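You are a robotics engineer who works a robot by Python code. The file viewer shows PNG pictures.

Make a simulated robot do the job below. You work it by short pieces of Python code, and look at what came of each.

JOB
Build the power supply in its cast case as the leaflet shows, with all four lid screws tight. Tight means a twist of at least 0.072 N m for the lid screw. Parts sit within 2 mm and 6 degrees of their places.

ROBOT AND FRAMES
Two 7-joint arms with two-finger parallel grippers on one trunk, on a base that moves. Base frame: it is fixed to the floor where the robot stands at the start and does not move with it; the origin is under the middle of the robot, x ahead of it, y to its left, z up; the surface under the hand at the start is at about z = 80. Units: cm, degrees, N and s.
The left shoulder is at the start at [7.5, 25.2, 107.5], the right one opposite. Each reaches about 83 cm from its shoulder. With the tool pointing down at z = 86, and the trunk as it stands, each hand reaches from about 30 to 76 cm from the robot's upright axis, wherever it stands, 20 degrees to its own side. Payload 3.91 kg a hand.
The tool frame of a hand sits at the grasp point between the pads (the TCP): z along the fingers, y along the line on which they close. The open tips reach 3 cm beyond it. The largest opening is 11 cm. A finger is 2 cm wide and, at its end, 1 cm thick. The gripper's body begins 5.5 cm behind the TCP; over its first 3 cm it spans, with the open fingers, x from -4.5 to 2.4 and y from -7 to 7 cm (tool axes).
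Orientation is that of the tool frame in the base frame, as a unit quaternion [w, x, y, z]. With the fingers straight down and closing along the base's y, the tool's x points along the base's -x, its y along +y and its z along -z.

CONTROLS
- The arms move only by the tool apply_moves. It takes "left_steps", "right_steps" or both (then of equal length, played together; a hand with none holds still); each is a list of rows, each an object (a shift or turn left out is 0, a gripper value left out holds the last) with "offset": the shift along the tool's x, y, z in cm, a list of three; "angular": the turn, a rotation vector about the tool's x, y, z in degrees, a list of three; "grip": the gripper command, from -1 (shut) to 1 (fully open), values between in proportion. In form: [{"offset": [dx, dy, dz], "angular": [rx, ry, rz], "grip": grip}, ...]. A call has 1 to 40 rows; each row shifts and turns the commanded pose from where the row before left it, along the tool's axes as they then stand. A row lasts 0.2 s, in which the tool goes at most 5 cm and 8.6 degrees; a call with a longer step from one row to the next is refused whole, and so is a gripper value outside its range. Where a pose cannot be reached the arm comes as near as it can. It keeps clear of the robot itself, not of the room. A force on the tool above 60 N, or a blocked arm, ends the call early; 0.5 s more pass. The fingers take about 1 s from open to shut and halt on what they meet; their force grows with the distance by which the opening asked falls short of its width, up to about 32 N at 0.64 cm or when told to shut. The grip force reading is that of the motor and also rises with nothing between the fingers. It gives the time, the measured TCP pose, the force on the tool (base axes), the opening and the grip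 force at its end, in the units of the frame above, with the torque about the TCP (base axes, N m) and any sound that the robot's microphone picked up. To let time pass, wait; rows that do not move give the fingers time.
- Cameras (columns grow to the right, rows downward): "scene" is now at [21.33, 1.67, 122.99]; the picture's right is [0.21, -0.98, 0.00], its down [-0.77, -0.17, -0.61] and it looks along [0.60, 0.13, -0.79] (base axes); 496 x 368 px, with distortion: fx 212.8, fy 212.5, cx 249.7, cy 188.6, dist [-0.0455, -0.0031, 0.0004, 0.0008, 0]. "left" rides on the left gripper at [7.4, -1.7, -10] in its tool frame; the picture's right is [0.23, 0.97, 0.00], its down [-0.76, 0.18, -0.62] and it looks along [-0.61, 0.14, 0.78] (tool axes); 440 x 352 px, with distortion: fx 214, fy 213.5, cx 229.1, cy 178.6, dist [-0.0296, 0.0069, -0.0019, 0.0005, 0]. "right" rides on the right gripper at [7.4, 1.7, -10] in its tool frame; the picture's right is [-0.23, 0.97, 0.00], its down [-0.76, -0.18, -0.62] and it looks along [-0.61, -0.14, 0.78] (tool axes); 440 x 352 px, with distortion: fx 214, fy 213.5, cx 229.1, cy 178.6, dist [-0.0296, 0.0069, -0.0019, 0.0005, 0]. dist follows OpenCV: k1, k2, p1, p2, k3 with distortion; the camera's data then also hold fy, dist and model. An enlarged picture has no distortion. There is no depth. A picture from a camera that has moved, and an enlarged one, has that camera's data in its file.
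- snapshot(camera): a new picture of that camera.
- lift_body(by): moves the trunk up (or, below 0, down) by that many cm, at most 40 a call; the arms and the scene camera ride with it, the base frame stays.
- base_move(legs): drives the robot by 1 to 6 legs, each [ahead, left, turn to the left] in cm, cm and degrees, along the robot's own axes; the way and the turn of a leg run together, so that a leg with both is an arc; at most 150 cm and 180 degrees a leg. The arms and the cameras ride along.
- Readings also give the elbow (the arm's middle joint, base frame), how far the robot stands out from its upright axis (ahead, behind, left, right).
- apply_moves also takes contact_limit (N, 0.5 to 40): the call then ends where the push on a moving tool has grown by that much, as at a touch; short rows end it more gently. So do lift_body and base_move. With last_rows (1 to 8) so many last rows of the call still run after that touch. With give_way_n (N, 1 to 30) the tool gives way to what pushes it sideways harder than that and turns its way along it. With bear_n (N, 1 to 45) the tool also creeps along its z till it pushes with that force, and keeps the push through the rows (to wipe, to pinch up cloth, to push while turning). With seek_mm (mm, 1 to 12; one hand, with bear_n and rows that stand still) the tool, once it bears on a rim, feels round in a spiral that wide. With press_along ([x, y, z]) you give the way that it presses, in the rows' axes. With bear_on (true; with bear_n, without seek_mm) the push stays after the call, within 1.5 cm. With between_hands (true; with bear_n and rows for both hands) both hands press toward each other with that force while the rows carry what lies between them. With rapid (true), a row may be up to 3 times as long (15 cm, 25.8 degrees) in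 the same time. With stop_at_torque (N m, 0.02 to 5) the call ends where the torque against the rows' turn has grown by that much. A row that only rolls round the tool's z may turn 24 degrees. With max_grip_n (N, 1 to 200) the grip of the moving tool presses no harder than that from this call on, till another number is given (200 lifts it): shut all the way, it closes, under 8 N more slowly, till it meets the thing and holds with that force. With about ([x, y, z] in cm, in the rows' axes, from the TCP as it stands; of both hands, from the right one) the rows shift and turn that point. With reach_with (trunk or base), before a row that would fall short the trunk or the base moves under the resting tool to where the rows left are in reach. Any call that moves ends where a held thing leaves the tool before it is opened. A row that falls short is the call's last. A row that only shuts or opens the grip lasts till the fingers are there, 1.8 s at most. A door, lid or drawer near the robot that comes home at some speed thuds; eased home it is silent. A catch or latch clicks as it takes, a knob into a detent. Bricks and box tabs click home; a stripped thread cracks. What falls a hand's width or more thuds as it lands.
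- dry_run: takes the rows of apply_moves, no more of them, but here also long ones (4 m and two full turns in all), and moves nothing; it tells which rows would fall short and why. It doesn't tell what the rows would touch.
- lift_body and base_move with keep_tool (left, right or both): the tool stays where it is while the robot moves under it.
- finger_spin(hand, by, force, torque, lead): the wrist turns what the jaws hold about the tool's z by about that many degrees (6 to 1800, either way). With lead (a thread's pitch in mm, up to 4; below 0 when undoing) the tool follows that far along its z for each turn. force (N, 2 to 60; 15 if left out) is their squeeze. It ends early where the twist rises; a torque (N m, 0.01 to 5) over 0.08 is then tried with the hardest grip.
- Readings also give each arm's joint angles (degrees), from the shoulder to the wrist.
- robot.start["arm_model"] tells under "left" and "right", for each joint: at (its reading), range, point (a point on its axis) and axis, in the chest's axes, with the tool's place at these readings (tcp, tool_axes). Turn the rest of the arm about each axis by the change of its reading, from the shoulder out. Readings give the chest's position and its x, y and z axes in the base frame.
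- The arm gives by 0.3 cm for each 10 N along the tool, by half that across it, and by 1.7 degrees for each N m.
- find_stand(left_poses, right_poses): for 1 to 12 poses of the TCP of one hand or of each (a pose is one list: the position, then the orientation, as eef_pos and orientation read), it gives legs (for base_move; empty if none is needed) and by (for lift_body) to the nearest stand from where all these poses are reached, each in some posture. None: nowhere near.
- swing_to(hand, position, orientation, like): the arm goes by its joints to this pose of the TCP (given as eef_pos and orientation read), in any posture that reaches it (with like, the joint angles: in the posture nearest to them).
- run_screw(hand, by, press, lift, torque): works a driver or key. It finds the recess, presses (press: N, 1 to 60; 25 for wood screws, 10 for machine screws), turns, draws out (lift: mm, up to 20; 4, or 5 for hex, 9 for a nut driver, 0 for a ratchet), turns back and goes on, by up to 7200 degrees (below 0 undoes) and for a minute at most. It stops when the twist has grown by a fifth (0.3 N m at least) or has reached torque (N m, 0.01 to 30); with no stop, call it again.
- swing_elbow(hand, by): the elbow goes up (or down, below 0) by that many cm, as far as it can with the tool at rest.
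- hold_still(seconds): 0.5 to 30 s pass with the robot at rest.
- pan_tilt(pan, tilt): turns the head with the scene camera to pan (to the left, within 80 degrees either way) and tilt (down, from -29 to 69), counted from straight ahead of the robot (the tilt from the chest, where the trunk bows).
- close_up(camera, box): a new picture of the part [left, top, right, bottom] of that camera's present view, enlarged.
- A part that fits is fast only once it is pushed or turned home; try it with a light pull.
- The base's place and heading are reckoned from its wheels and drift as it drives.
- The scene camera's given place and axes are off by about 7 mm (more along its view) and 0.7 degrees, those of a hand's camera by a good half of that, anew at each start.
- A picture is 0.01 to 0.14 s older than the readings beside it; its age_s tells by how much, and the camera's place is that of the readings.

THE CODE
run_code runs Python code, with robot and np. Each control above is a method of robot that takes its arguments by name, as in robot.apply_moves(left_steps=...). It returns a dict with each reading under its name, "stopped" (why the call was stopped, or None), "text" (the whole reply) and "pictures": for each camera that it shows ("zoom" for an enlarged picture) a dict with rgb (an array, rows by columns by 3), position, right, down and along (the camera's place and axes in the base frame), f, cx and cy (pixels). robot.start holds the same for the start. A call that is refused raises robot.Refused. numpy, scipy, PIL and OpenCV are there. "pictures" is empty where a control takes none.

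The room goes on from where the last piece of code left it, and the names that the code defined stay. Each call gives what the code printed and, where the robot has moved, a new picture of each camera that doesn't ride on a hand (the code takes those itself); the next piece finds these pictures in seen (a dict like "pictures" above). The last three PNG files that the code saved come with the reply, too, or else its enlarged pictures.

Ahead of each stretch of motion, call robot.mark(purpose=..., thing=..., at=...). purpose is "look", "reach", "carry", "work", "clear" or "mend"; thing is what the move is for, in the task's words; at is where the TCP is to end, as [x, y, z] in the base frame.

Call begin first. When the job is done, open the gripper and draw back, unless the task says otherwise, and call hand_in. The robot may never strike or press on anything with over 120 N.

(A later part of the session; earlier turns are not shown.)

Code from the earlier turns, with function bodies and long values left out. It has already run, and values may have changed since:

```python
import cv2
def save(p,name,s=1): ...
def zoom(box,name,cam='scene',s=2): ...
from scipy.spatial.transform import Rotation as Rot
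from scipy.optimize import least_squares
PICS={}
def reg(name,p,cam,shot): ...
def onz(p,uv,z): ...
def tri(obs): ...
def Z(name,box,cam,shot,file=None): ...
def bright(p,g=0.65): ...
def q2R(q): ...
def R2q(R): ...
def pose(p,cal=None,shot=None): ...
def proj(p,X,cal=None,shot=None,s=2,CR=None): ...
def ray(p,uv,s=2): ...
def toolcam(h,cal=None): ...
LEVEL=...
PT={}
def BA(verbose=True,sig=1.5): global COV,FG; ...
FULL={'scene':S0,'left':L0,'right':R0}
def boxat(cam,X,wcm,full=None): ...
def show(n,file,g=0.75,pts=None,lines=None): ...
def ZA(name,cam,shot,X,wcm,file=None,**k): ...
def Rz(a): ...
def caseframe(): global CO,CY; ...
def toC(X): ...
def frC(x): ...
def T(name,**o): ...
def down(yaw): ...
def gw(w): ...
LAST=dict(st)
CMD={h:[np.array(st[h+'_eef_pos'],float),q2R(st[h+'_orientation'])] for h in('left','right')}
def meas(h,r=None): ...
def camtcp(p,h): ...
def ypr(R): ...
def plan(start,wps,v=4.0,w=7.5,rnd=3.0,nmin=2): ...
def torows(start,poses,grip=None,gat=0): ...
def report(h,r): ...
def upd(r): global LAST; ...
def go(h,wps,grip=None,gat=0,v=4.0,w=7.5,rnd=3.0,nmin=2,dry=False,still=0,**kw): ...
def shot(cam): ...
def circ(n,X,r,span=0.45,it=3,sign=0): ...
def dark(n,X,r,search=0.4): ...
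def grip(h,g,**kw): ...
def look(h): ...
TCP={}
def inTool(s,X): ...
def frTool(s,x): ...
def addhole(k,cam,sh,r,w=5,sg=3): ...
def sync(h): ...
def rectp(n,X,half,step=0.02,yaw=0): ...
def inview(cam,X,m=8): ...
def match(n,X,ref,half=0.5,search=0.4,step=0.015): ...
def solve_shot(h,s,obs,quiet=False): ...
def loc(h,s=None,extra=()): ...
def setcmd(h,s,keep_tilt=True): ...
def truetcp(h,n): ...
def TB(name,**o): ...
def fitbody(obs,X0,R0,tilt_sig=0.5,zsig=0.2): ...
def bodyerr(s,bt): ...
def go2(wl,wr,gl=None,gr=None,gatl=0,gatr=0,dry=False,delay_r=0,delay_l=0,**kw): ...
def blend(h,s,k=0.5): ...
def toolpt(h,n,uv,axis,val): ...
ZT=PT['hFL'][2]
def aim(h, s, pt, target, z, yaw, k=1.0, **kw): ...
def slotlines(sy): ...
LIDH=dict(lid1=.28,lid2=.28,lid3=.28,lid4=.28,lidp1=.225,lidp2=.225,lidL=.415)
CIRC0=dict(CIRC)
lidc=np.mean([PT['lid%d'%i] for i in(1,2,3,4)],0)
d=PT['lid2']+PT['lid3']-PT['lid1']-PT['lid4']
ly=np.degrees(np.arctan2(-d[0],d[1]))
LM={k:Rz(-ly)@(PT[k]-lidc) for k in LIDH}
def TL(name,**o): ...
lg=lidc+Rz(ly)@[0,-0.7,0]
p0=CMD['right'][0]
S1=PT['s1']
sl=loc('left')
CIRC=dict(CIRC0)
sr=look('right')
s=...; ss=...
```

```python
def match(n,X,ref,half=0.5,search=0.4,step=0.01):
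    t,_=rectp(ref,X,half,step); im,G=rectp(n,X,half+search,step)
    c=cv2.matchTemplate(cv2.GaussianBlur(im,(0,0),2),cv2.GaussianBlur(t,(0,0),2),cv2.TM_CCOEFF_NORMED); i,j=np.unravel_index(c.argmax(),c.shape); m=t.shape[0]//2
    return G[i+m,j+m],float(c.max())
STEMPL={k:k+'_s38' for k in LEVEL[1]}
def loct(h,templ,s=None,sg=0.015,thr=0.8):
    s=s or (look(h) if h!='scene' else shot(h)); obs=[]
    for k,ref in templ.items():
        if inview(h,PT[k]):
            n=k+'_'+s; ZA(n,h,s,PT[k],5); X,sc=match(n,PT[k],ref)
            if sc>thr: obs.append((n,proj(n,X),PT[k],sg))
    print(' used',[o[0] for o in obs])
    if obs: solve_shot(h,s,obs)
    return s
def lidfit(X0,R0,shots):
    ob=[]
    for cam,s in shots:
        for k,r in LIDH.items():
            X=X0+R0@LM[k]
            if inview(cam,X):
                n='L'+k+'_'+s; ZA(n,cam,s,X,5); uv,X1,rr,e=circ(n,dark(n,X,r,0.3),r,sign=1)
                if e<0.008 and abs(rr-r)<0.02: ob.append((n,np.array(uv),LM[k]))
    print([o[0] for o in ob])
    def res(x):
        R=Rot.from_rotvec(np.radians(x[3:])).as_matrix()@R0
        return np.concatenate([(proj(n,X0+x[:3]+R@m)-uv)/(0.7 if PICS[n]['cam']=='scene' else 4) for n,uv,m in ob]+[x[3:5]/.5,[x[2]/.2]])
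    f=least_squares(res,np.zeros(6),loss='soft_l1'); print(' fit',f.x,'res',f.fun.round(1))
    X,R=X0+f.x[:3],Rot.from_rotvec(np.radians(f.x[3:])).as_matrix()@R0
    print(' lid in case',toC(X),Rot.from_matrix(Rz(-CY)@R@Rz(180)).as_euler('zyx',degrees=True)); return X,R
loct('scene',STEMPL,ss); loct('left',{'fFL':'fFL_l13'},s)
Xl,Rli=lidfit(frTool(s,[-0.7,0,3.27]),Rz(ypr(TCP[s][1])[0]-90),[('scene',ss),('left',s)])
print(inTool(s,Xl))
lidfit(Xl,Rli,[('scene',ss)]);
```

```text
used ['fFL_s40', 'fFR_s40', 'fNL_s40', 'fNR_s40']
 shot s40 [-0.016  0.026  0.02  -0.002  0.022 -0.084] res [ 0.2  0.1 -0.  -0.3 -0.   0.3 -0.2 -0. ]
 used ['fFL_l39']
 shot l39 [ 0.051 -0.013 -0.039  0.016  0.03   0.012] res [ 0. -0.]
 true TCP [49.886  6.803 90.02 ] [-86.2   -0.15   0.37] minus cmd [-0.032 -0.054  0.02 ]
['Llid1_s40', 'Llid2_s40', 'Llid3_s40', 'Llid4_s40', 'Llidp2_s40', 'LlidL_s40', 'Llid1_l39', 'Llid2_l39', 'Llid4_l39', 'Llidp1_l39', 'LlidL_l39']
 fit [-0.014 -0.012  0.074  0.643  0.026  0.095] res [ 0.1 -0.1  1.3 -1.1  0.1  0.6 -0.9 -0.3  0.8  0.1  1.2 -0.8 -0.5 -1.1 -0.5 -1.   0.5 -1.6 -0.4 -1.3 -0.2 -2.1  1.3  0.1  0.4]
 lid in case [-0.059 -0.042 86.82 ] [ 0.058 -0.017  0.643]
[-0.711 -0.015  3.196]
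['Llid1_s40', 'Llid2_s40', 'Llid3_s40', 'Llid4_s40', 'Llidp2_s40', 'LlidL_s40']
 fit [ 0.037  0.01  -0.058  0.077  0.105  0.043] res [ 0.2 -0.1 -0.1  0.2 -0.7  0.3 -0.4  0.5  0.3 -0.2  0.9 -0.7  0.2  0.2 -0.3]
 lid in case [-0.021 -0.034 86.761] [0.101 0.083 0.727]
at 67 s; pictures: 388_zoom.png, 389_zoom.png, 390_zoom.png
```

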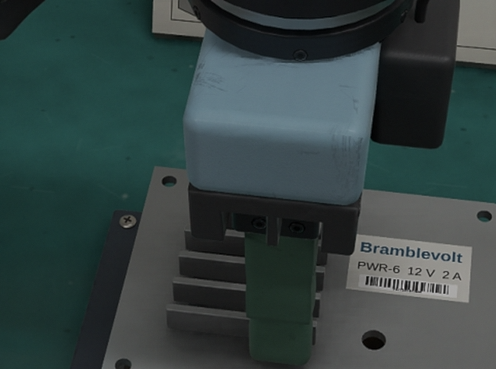

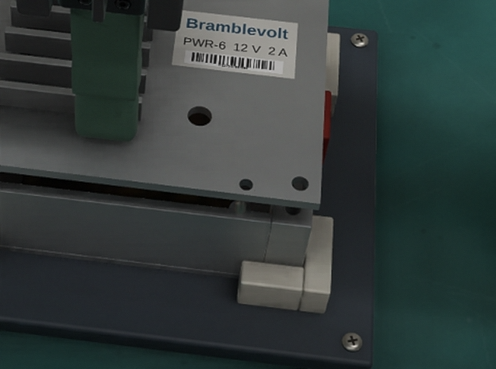

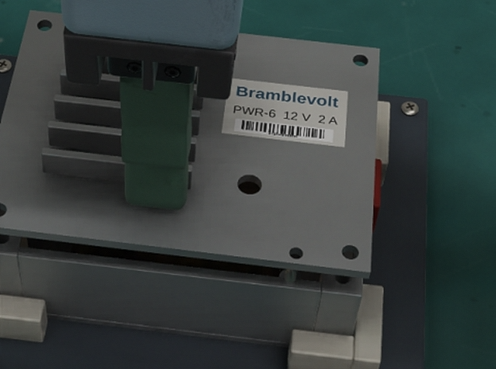

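```python
setcmd('left',s); q=CMD['left'][0]+[0.03,0.06,0]; Q=Rot.from_rotvec(np.radians(-0.5)*Rz(CY)[:,0]).as_matrix()@CMD['left'][1]
go('left',[([q[0],q[1],89.6],Q),([q[0],q[1],88.2],Q)],v=0.22,rnd=0.05,contact_limit=8)
s=loct('left',{'fFL':'fFL_l13'}); ss=loct('scene',STEMPL)
Xl,Rli=lidfit(frTool(s,[-0.7,0,3.22]),Rz(CY+180),[('scene',ss),('left',s)])
ZA('d3','scene',ss,frC([-1,0,85]),18,'b.png',g=0.7)
ZA('d4','left',s,frC([4.5,4.5,85.5]),6,'a.png',g=0.7)
```

```text
left t 69.7 stopped stopped in row 11 (left hand): the force on the tool changed by as much as was asked; the commanded pose now lies on the row's line, as far along as the tool got | pos [49.93  6.93 88.75] ypr [-86.03   0.17  -0.32] | cmd [49.916  6.863 88.2  ] [-86.2    0.03  -0.5 ] 
   F [0.4, 0.4, -0.3] T [0.09, 0.12, -0.02] w 5.05 gf 32.2 J [117.8, 23.7, -85.2, 99.1, 87.2, -93.4, -11.0]
   extra {"left joints allow a turn about the tool's z of": [160.0, -180.0], 'stopped in row 11 (left hand)': "the force on the tool changed by as much as was asked; the commanded pose now lies on the row's line, as far along as the tool got"}
l41 camtcp [49.925  6.956 88.688] [-86.15   0.03  -0.37] minus cmd [-0.005  0.026 -0.062]
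 used ['fFL_l41']
 shot l41 [-0.019  0.032  0.035 -0.021 -0.015  0.002] res [-0.  0.]
 true TCP [49.918  6.902 88.684] [-86.16   0.03  -0.39] minus cmd [-0.012 -0.028 -0.066]
 used ['fFL_s42', 'fFR_s42', 'fNL_s42', 'fNR_s42']
 shot s42 [-0.015  0.022  0.006 -0.004  0.03  -0.069] res [ 0.5 -0.  -0.1 -0.2 -0.3  0.4 -0.1 -0.1]
['Llid1_s42', 'Llid2_s42', 'Llid3_s42', 'Llid4_s42', 'Llidp2_s42', 'LlidL_s42', 'Llid1_l41', 'Llid2_l41', 'Llid4_l41', 'Llidp1_l41', 'LlidL_l41']
 fit [-0.012 -0.012  0.051 -0.116 -0.131  0.142] res [ 0.   0.   1.  -0.5  0.1  0.8 -0.7 -0.4  0.7  0.1  1.2 -0.8 -0.1 -1.  -0.1 -0.5  0.1 -1.2  0.  -0.9 -0.2 -1.1 -0.2 -0.3  0.3]
 lid in case [-0.009  0.011 85.52 ] [ 0.142 -0.123 -0.124]
at 70 s; pictures: scene, b.png, a.png
```

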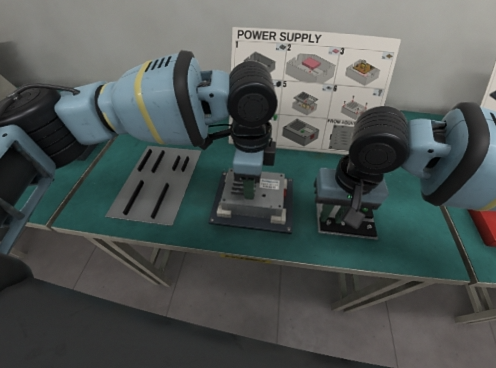

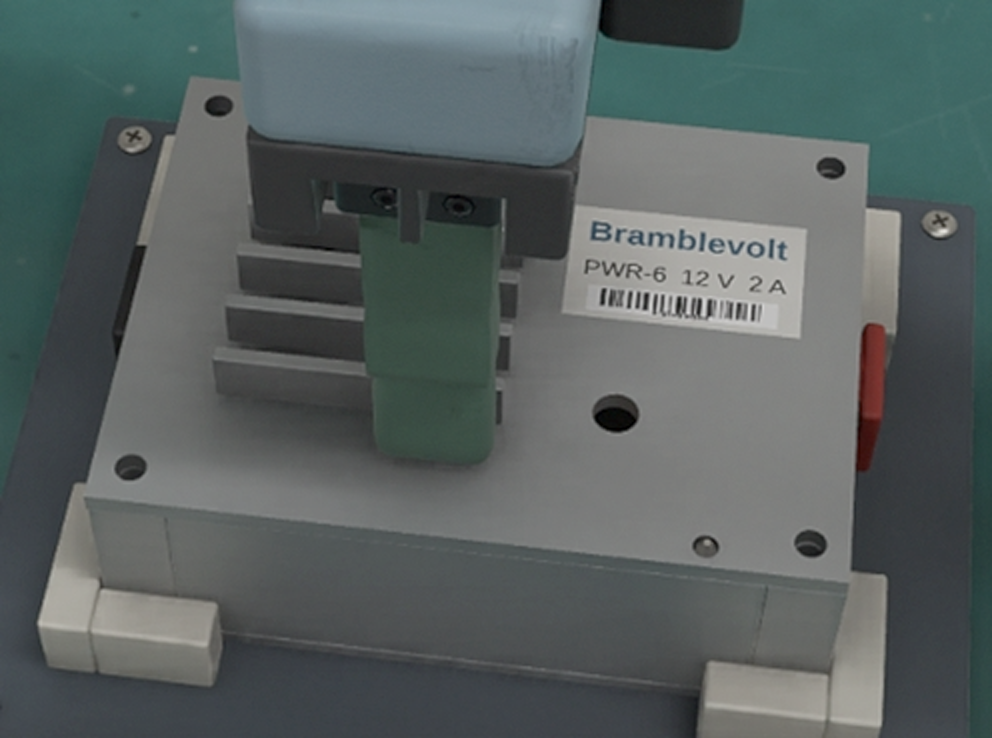

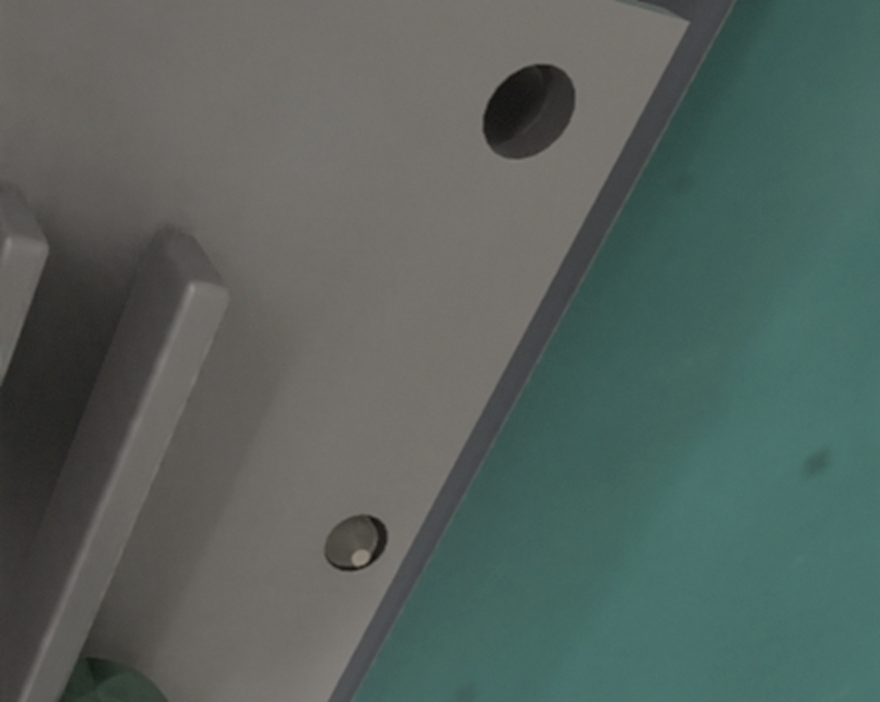

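```python
setcmd('left',s,keep_tilt=False); p0=CMD['left'][0]
def Rx(a): return Rot.from_euler('x',a,degrees=True).as_matrix()
def Ry(a): return Rot.from_euler('y',a,degrees=True).as_matrix()
Rp=Rx(-38)@down(-86)
wl=[([p0[0],p0[1],92.5],down(-86)),([49,30,92],Rp)]
go('left',wl,dry=True)
sr=look('right'); ZA('e1','right',sr,S1,4)
uv,X,rr,e=circ('e1',onz('e1',(445,367),S1[2]),.25,span=0.15); print(uv,X-S1,rr,e)
uv2,X2,rr,e=circ('e1',X,.32,span=0.1); print(uv2,X2-S1,rr,e)
show('e1','a.png',lines=[[X+[r*np.cos(t),r*np.sin(t),dz] for t in np.linspace(0,6.3,40)] for r,dz in [(.32,0),(.4,-.12),(.4,-.38)]])
```

```text
10 every row is in reach
r43 camtcp [ 46.749 -11.414  85.984] [ 3.43 -0.06 -0.04] minus cmd [ 0.117  0.197 -0.216]
(np.float64(442.2), np.float64(366.2)) [0.053 0.003 0.   ] 0.285 0.002
(np.float64(446.26), np.float64(372.24)) [0.097 0.02  0.   ] 0.323 0.0074
at 70 s; pictures: scene, a.png
```

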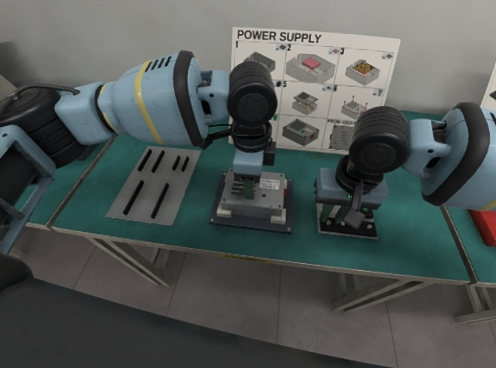

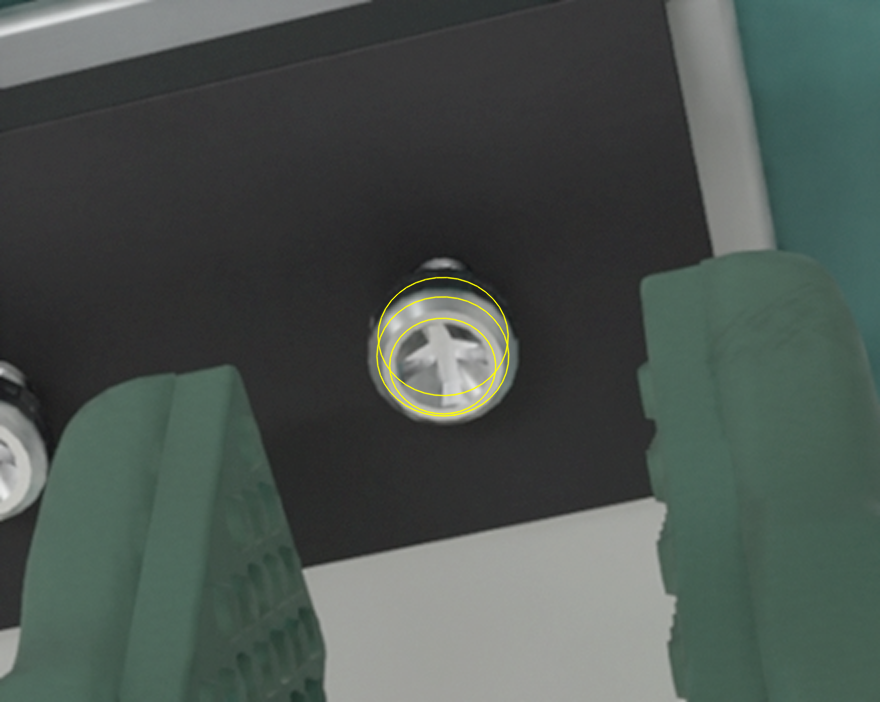

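```python
ZA('e1b','right',sr,PT['s2'],4); ZA('e1c','right',sr,PT['s3'],4)
def headmatch(n,X,search=0.5):
    # template: ring of the head's top
    step=0.01; im,G=rectp(n,X,0.5+search,step); g=im.astype(np.float32).mean(2)
    b=np.arange(-50,51)*step; d=np.hypot(*np.meshgrid(b,b)); 
    ring=((d>0.295)&(d<0.35)).astype(np.float32); ring/=ring.sum()
    m=cv2.filter2D(g,-1,ring); v=np.sqrt(np.maximum(cv2.filter2D(g*g,-1,ring)-m*m,0)); c=m-2*v
    i,j=np.unravel_index(c.argmax(),c.shape); return G[i,j],m[i,j],v[i,j]
obs=[]
for n,k in (('e1','s1'),('e1b','s2'),('e1c','s3')):
    X,m,v=headmatch(n,PT[k]); print(k,X-PT[k],m,v,proj(n,X))
    if v<8: obs.append((n,proj(n,X),PT[k],0.015))
solve_shot('right',sr,obs)
```

```text
s1 [0.05 0.   0.  ] 156.84868 7.660522 [441.65  365.851]
s2 [ 0.05 -0.01  0.  ] 170.67569 3.6017573 [449.96  356.509]
s3 [ 0.04 -0.01  0.  ] 163.52798 4.400151 [450.174 354.117]
 shot r43 [-0.006 -0.039  0.     0.013  0.003 -0.031] res [-0.1 -0.1  0.1 -0.2 -0.   0.3]
 true TCP [ 46.716 -11.414  85.957] [ 3.45 -0.07 -0.05] minus cmd [ 0.083  0.197 -0.243]
at 70 s; pictures: 420_zoom.png, 421_zoom.png
```

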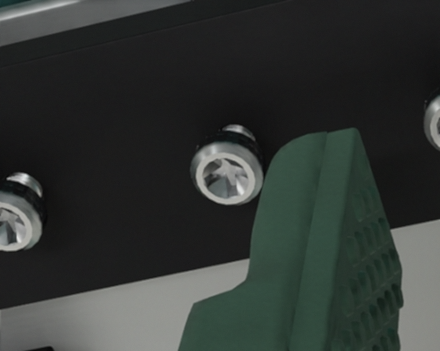

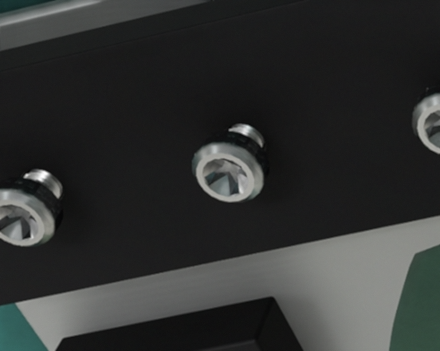

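```python
blend('right',sr,0.8)
robot.mark(purpose='clear',thing='lid',at=[49,30,92])
grip('left',gw(6.4))
robot.mark(purpose='reach',thing='lid screw',at=[S1[0],S1[1],84.42])
go2(wl,[([S1[0],S1[1],84.42],down(3.8))],gl=1.0,gatl=3)
def locscrews(ks):
    sr=look('right'); obs=[]
    for k in ks:
        n=k+'_'+sr; ZA(n,'right',sr,PT[k],4); X,m,v=headmatch(n,PT[k]); print(k,X-PT[k],m,v)
        if v<9 and m>90: obs.append((n,proj(n,X),PT[k],0.015))
    if obs: solve_shot('right',sr,obs)
    return sr
sr=locscrews(['s1','s2','s3','s4']); print(inTool(sr,S1))
show('s1_'+sr,'a.png',pts=[S1,frTool(sr,[0,0,2.65])])
```

```text
left t 70.2 stopped None | pos [49.92  6.94 88.75] ypr [-86.19  -0.07  -0.41] | cmd [49.918  6.902 88.684] [-86.16   0.03  -0.39] 
   F [0.4, -0.2, 0.7] T [0.0, 0.0, -0.02] w 6.44 gf 0.0 J [117.8, 23.8, -85.2, 99.1, 87.3, -93.4, -11.1]
   extra {'left_mean force': [0.26, -0.1, -0.09], 'right_mean force': [0.15, 0.16, 0.11], "left joints allow a turn about the tool's z of": [160.0, -180.0]}
left t 72.7 stopped None | pos [48.67 29.78 92.03] ypr [-86.68  -0.02 -35.07] | cmd [49. 30. 92.] [-86.85   0.   -35.27] 
   F [-0.1, 0.5, -0.4] T [-0.02, -0.01, -0.02] w 11.0 gf 0.1 J [100.5, 69.2, -64.9, 103.5, 116.3, -76.6, -55.3]
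   extra {"left joints allow a turn about the tool's z of": [120.0, -230.0], "right joints allow a turn about the tool's z of": [100.0, -240.0]}
right t 72.7 stopped None | pos [ 46.65 -11.61  84.65] ypr [ 3.55 -0.12  0.11] | cmd [ 46.633 -11.612  84.42 ] [3.8 0.  0. ] 
   F [-0.2, 0.0, -0.9] T [0.0, -0.02, 0.02] w 2.11 gf 0.0 J [121.3, 32.8, -97.0, 109.9, 87.6, -83.5, 73.8]
   extra {"left joints allow a turn about the tool's z of": [120.0, -230.0], "right joints allow a turn about the tool's z of": [100.0, -240.0]}
r44 camtcp [ 46.707 -11.658  84.531] [ 3.48 -0.08 -0.04] minus cmd [ 0.074 -0.046  0.111]
s1 [ 0.13 -0.07  0.  ] 181.9612 8.422209
s2 [ 0.13 -0.11  0.  ] 201.59206 15.508566
s3 [ 0.14 -0.13  0.  ] 156.58032 3.8772676
s4 [ 0.14 -0.16  0.  ] 154.70306 4.27063
 shot r44 [ 0.041 -0.117  0.047  0.045  0.029  0.022] res [-0.1  0.   0.  -0.2  0.1  0. ]
 true TCP [ 46.645 -11.6    84.415] [ 3.48 -0.12 -0.  ] minus cmd [ 0.013  0.012 -0.005]
[ 0.008 -0.011  2.655]
at 73 s; pictures: scene, a.png
```

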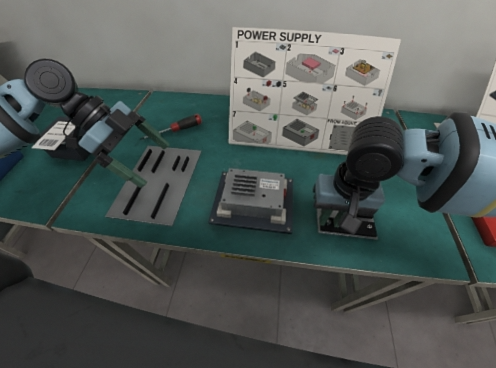

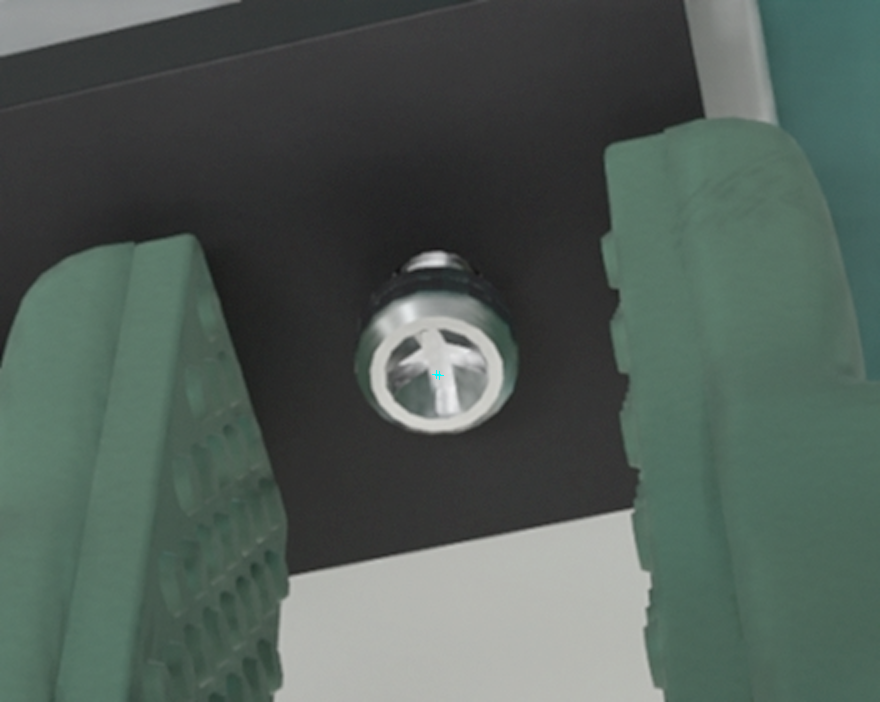

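```python
ss=loct('scene',STEMPL); Xl,Rli=lidfit(Xl,Rli,[('scene',ss)])
ZL=ZT+0.4
ly2=Rot.from_matrix(Rli).as_euler('zyx',degrees=True)[0]
C_,d_=ray(PICS['LlidL_'+ss],proj('LlidL_'+ss,Xl)); Xl2=C_+d_*(ZL-C_[2])/d_[2]; print(toC(Xl2),ly2+180-CY)
for k,n in dict(lid1='tFL',lid2='tFR',lid3='tNR',lid4='tNL',lidL='tL').items(): PT[n]=Xl2+Rz(ly2)@(LM[k]*[1,1,0]); print(n,PT[n],toC(PT[n]))
CIRC=dict(tFL=.28,tFR=.28,tNR=.28,tNL=.28,tL=.415)
grip('right',-1,max_grip_n=15)
H=PT['tNR']; p0=CMD['right'][0]
if 0.75<LAST['right_width']<1.0:
    robot.mark(purpose='carry',thing='lid screw',at=[H[0],H[1],89.0])
    go('right',[([p0[0],p0[1],86.5],down(3.8)),([p0[0],p0[1]+2,91.5],down(3.8)),([H[0],H[1],91.5],down(3.8)),([H[0],H[1],90.4],down(3.8))],v=3,rnd=2)
    s=loc('right')
    ZA('e4','right',s,frTool(s,[0,0,3.6]),4,'a.png',pts=[frTool(s,[0,0,2.65]),frTool(s,[0,0,4.25]),H])
    sl=look('left'); ZA('e5','left',sl,H+[0,0,1],6,'b.png',pts=[frTool(s,[0,0,2.65]),frTool(s,[0,0,4.25]),H])
    ss=loct('scene',STEMPL); ZA('e6','scene',ss,H+[0,0,1],6,'c.png',pts=[frTool(s,[0,0,2.65]),frTool(s,[0,0,4.25]),H])
```

```text
used ['fFL_s45', 'fFR_s45', 'fNL_s45', 'fNR_s45']
 shot s45 [ 0.012  0.028  0.015  0.005  0.002 -0.068] res [-0.2  0.   0.  -0.2  0.3  0.1 -0.2  0.1]
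['Llid1_s45', 'Llid2_s45', 'Llid3_s45', 'Llid4_s45', 'Llidp1_s45', 'Llidp2_s45', 'LlidL_s45']
 fit [ 0.03   0.004 -0.05   0.079 -0.066  0.026] res [-0.3  0.3 -0.2 -0.3 -0.7  0.6 -0.3 -0.1  0.5  0.1  0.3  0.   0.7 -0.7  0.2 -0.1 -0.3]
 lid in case [ 0.022  0.013 85.469] [ 0.168 -0.195 -0.05 ]
[ 0.004  0.011 85.492] 0.16763240461450835
tFL [53.846 12.467 85.492] [ 4.295  6.034 85.492]
tFR [54.687  0.477 85.492] [ 4.331 -5.986 85.492]
tNR [46.089 -0.126 85.492] [-4.287 -6.012 85.492]
tNL [45.251 11.864 85.492] [-4.322  6.008 85.492]
tL [48.139  3.628 85.492] [-1.991 -2.403 85.492]
right t 73.8 stopped None | pos [ 46.65 -11.6   84.66] ypr [ 3.55 -0.12  0.11] | cmd [ 46.633 -11.612  84.42 ] [3.8 0.  0. ] 
   F [-0.9, -0.2, -0.4] T [-0.01, -0.02, 0.01] w 0.83 gf 21.6 J [121.3, 32.7, -97.0, 109.9, 87.6, -83.5, 73.8]
   extra {'left_mean force': [0.12, -0.18, -0.19], 'right_mean force': [-0.08, 0.07, -0.01], "right joints allow a turn about the tool's z of": [100.0, -240.0]}
right t 76.1 stopped None | pos [46.17 -0.08 90.4 ] ypr [ 3.55 -0.23 -0.01] | cmd [46.089 -0.126 90.4  ] [3.8 0.  0. ] 
   F [-0.1, -0.4, 0.0] T [0.02, 0.01, 0.02] w 0.83 gf 20.7 J [126.5, 13.9, -93.0, 98.8, 94.8, -87.6, 81.1]
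   extra {"right joints allow a turn about the tool's z of": [90.0, -250.0]}
r46 camtcp [46.087 -0.033 90.29 ] [ 3.47 -0.02 -0.12] minus cmd [-0.003  0.093 -0.11 ]
 used ['tFL_r46', 'tNR_r46', 'tNL_r46', 'tL_r46', 'fFR_r46', 'fNL_r46', 'fNR_r46']
 shot r46 [ 0.03   0.059  0.055  0.022  0.064 -0.102] res [-0.3 -0.2  0.1  0.3  0.  -0.2 -0.2  0.1  0.5  0.5  0.8 -0.3  0.4  0.1]
 true TCP [46.169 -0.003 90.281] [ 3.59 -0.04 -0.13] minus cmd [ 0.08   0.123 -0.119]
l47 camtcp [48.708 29.788 92.087] [-86.6    0.15 -35.14] minus cmd [-0.292 -0.212  0.087]
 used ['fFL_s48', 'fNL_s48', 'fNR_s48']
 shot s48 [ 0.016  0.034  0.037  0.007 -0.006 -0.055] res [-0.1 -0.2  0.3  0.2 -0.2 -0. ]
at 76 s; pictures: scene, a.png, b.png, c.png
```

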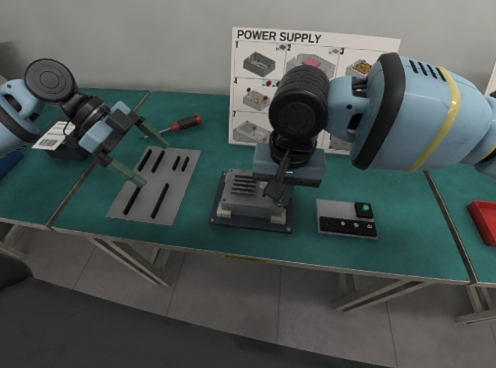

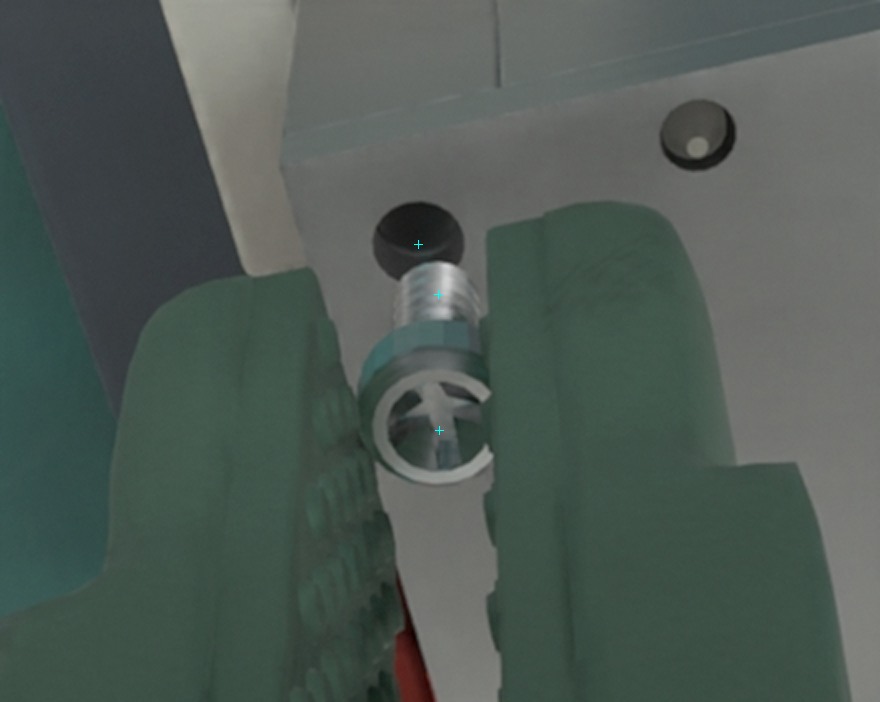

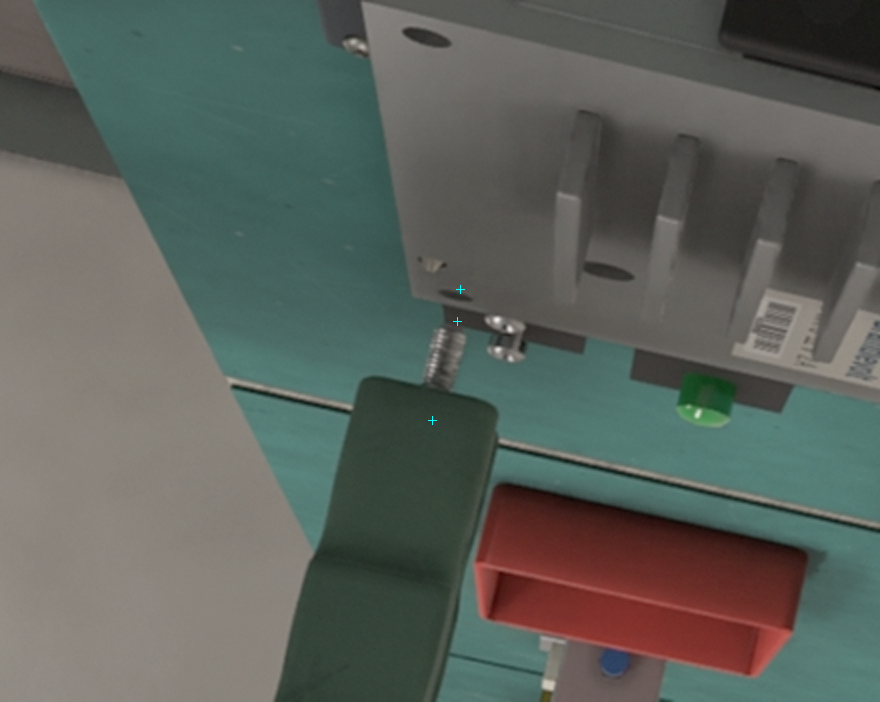

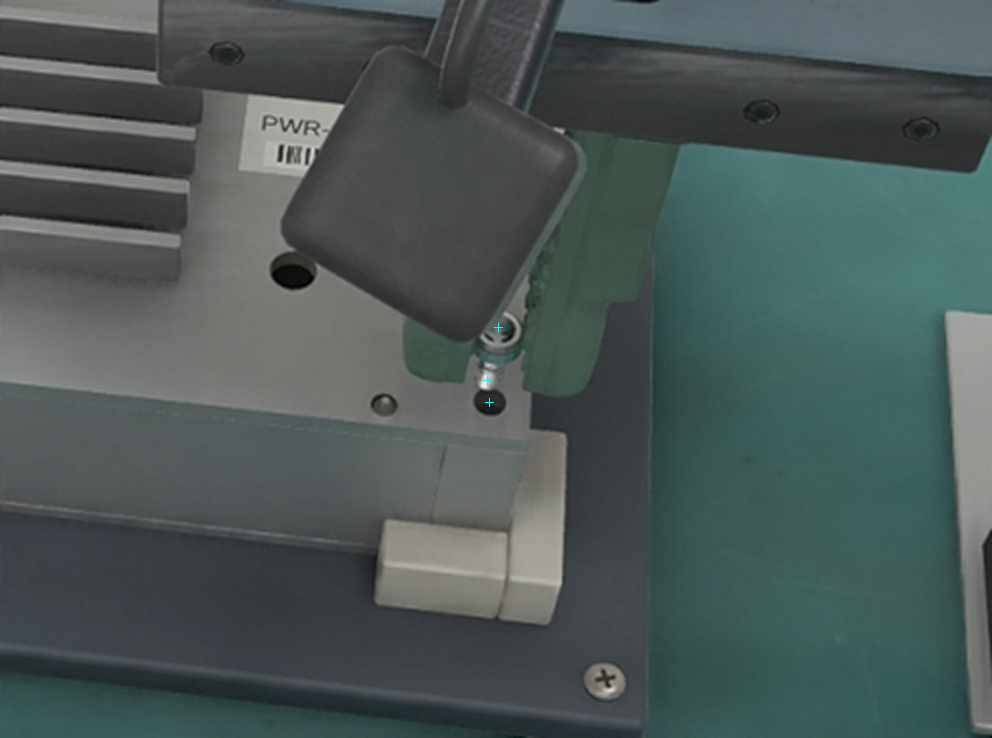

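```python
sp=np.array([0.015,0,4.2])
aim('right',s,sp,H,ZL+4.2+0.2,3.7,k=0.8,v=0.3)
s=loc('right'); e=frTool(s,sp)-H; print('err',e)
ZA('e4','right',s,frTool(s,[0,0,3.6]),4,'a.png',pts=[frTool(s,sp),H])
```

```text
right t 77.1 stopped None | pos [46.08 -0.25 90.08] ypr [ 3.55 -0.12  0.11] | cmd [46.12  -0.093 89.892] [3.7 0.  0. ] 
   F [-0.8, -0.2, 0.0] T [-0.03, -0.01, -0.02] w 0.83 gf 21.2 J [126.2, 14.2, -93.1, 99.2, 94.5, -87.4, 81.2]
   extra {"right joints allow a turn about the tool's z of": [90.0, -250.0]}
r49 camtcp [46.066 -0.335 89.991] [ 3.56 -0.09 -0.14] minus cmd [-0.054 -0.241  0.099]
 used ['tFL_r49', 'tNL_r49', 'tL_r49', 'fFR_r49', 'fNL_r49', 'fNR_r49']
 shot r49 [ 0.121  0.02   0.015  0.024  0.083 -0.042] res [-0.5 -0.1  0.1 -0.2 -0.1  0.1  0.7  0.7  0.8 -0.2  0.4  0.3]
 true TCP [46.11  -0.201 89.988] [ 3.64 -0.11 -0.09] minus cmd [-0.01  -0.108  0.096]
err [-0.002 -0.083  0.297]
at 77 s; pictures: scene, a.png
```

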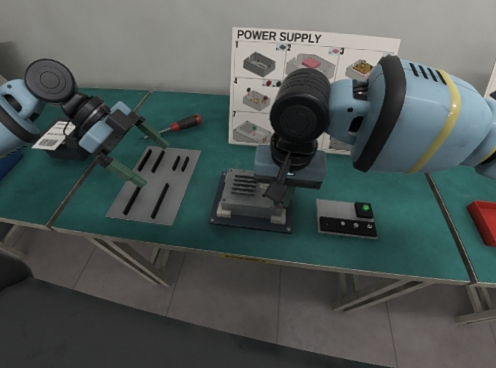

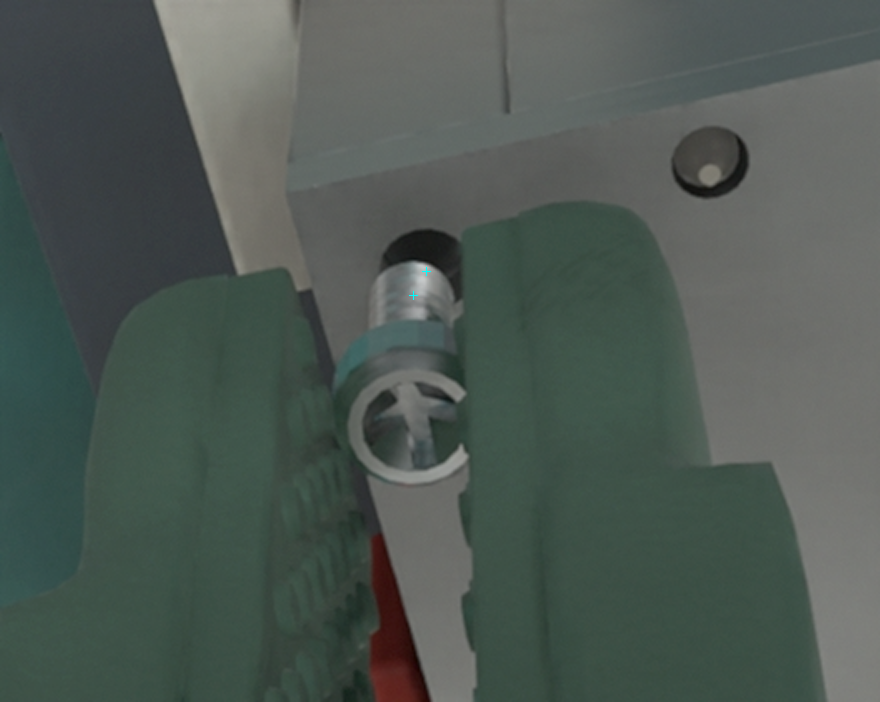

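```python
setcmd('right',s); q=CMD['right'][0]-0.7*e; Q=CMD['right'][1]
go('right',[([q[0],q[1],ZL+4.37],Q),([q[0],q[1],ZL+3.05],Q)],v=0.14,rnd=0.03,contact_limit=3)
s=loc('right'); e=frTool(s,sp)-H; print('err',e)
ZA('e4','right',s,frTool(s,[0,0,3.6]),4,'a.png',pts=[frTool(s,[0,0,2.65]),H])
sl=look('left'); ZA('e5','left',sl,H+[0,0,1],6,'b.png')
```

```text
right t 79.9 stopped stopped in row 11 (right hand): the force on the tool changed by as much as was asked; the commanded pose now lies on the row's line, as far along as the tool got | pos [46.21 -0.13 89.04] ypr [ 3.55 -0.11 -0.  ] | cmd [46.112 -0.143 88.542] [3.64 0.   0.  ] 
   F [-0.5, 1.0, 0.3] T [-0.01, 0.03, 0.03] w 0.83 gf 21.6 J [125.2, 14.1, -93.6, 99.2, 93.3, -86.8, 81.3]
   extra {"right joints allow a turn about the tool's z of": [90.0, -250.0], 'stopped in row 11 (right hand)': "the force on the tool changed by as much as was asked; the commanded pose now lies on the row's line, as far along as the tool got"}
r50 camtcp [46.025 -0.178 88.939] [ 3.48 -0.03 -0.1 ] minus cmd [-0.185 -0.048 -0.101]
 used ['tNR_r50', 'tNL_r50', 'tL_r50', 'fFR_r50', 'fNL_r50', 'fNR_r50']
 shot r50 [ 0.036 -0.01   0.019 -0.144  0.075  0.072] res [  0.6 -31.5  -0.3   0.1  -0.6   2.2   0.7   1.    0.4  -0.7  -0.4   1.5]
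 true TCP [46.063 -0.131 88.936] [ 3.47  0.13 -0.02] minus cmd [-0.147 -0.001 -0.104]
err [-0.031 -0.007 -0.756]
l51 camtcp [48.698 29.798 92.046] [-86.59   0.13 -35.14] minus cmd [-0.302 -0.202  0.046]
at 80 s; pictures: scene, a.png, b.png
```

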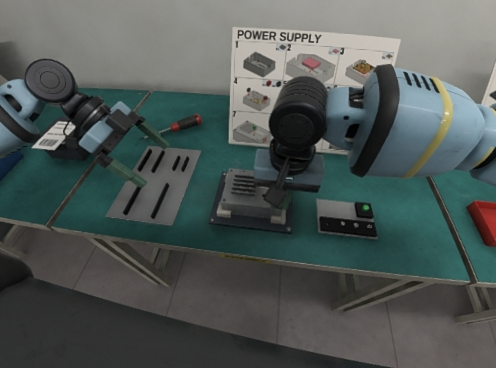

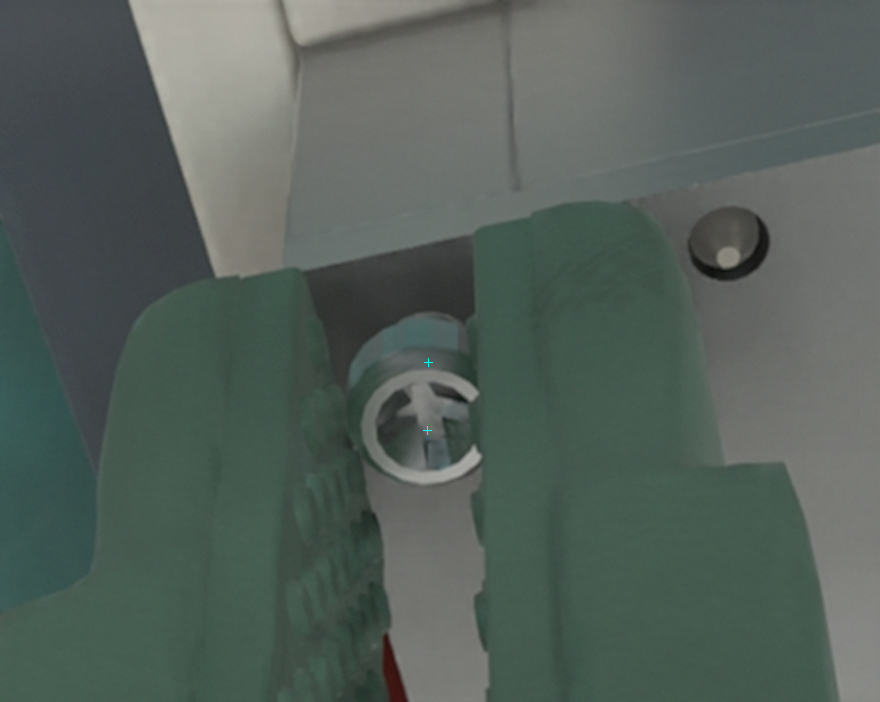

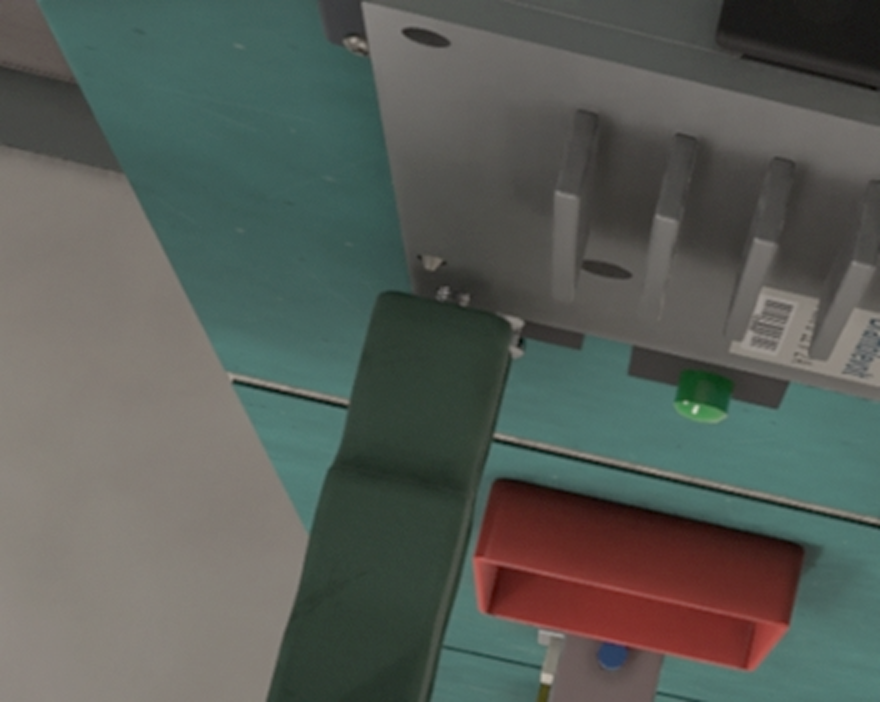

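```python
CIRC.pop('tNR')
robot.mark(purpose='work',thing='lid screw',at=[H[0],H[1],88.6])
r=upd(robot.finger_spin(hand='right',by=1080,force=15,lead=0.8)); report('right',r); print(r['text'])
s=loc('right'); print(inTool(s,H))
ZA('e4','right',s,H+[0,0,.4],4,'a.png',pts=[H+[0,0,z] for z in (0.4,0.8)])
sl=look('left'); ZA('e5','left',sl,H+[0,0,1],6,'b.png')
ss=loct('scene',STEMPL); ZA('e6','scene',ss,H+[0,0,1],6,'c.png',pts=[H+[0,0,z] for z in (0.4,0.8)])
```

```text
right t 122.1 stopped None | pos [46.06 -0.13 88.91] ypr [ 2.86 -0.57 -0.01] | cmd [46.21 -0.13 89.04] [ 3.55 -0.11 -0.  ] 
   F [0.5, 0.2, -0.2] T [-0.01, 0.02, 0.0] w 1.58 gf 0.0 J [99.1, 9.0, -63.8, 98.9, 70.5, -114.4, 77.8]
   extra {'left_mean force': [0.02, 0.25, -0.02], 'right_mean force': [-0.16, -0.25, 0.43], 'fingers rolled': 1080.0, 'strokes': 7}
t: 122.1
left_eef_pos: [48.69, 29.79, 92.0]
left_orientation: [0.221, 0.644, 0.693, -0.236]
left_ft_force: [-0.2, -0.6, 0.9]
left_mean force: [0.02, 0.25, -0.02]
left_torque: [0.0, -0.02, 0.03]
left_width: 11.0
left_finger_force: 0.0
left_joint angles: [100.6, 69.1, -65.0, 103.5, 116.2, -76.7, -55.2]
left_elbow: [21.51, 55.22, 103.79]
right_eef_pos: [46.06, -0.13, 88.91]
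right_orientation: [-0.005, -0.025, 1.0, 0.0]
right_ft_force: [0.5, 0.2, -0.2]
right_mean force: [-0.16, -0.25, 0.43]
right_torque: [-0.01, 0.02, 0.0]
right_width: 1.58
right_finger_force: 0.0
right_joint angles: [99.1, 9.0, -63.8, 98.9, 70.5, -114.4, 77.8]
right_elbow: [38.79, -27.69, 95.94]
trunk travel left (down, up): [-34.0, 17.5]
robot x, y, heading: [-0.15, -0.18, 0.3]
stands out: [55.8, 30.9, 62.6, 34.1]
chest position: [5.83, 0.04, 108.68]
chest axes: [[0.8536, 0.0, -0.5209], [0.0, 1.0, 0.0], [0.5209, 0.0, 0.8536]]
head pan, tilt: [12.1, 52.2]
fingers rolled: 1080.0
strokes: 7
r52 camtcp [46.041 -0.148 88.767] [ 2.88 -0.49  0.  ] minus cmd [-0.169 -0.018 -0.273]
 used ['tNL_r52', 'tL_r52', 'fFR_r52', 'fNL_r52', 'fNR_r52']
 shot r52 [-0.006  0.03   0.001 -0.048  0.061 -0.117] res [-0.2 -0.1  0.1  0.   0.2  0.4  0.4 -0.3  0.   0.5]
 true TCP [46.074 -0.147 88.791] [ 3.01 -0.44 -0.03] minus cmd [-0.136 -0.017 -0.249]
[-0.042  0.02   3.299]
l53 camtcp [48.709 29.798 92.047] [-86.59   0.14 -35.14] minus cmd [-0.291 -0.202  0.047]
 used ['fFL_s54', 'fNL_s54', 'fNR_s54']
 shot s54 [ 0.018  0.039  0.007  0.01  -0.005 -0.052] res [-0.1 -0.2  0.3  0.3 -0.1 -0. ]
at 122 s; pictures: scene, a.png, b.png, c.png
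```

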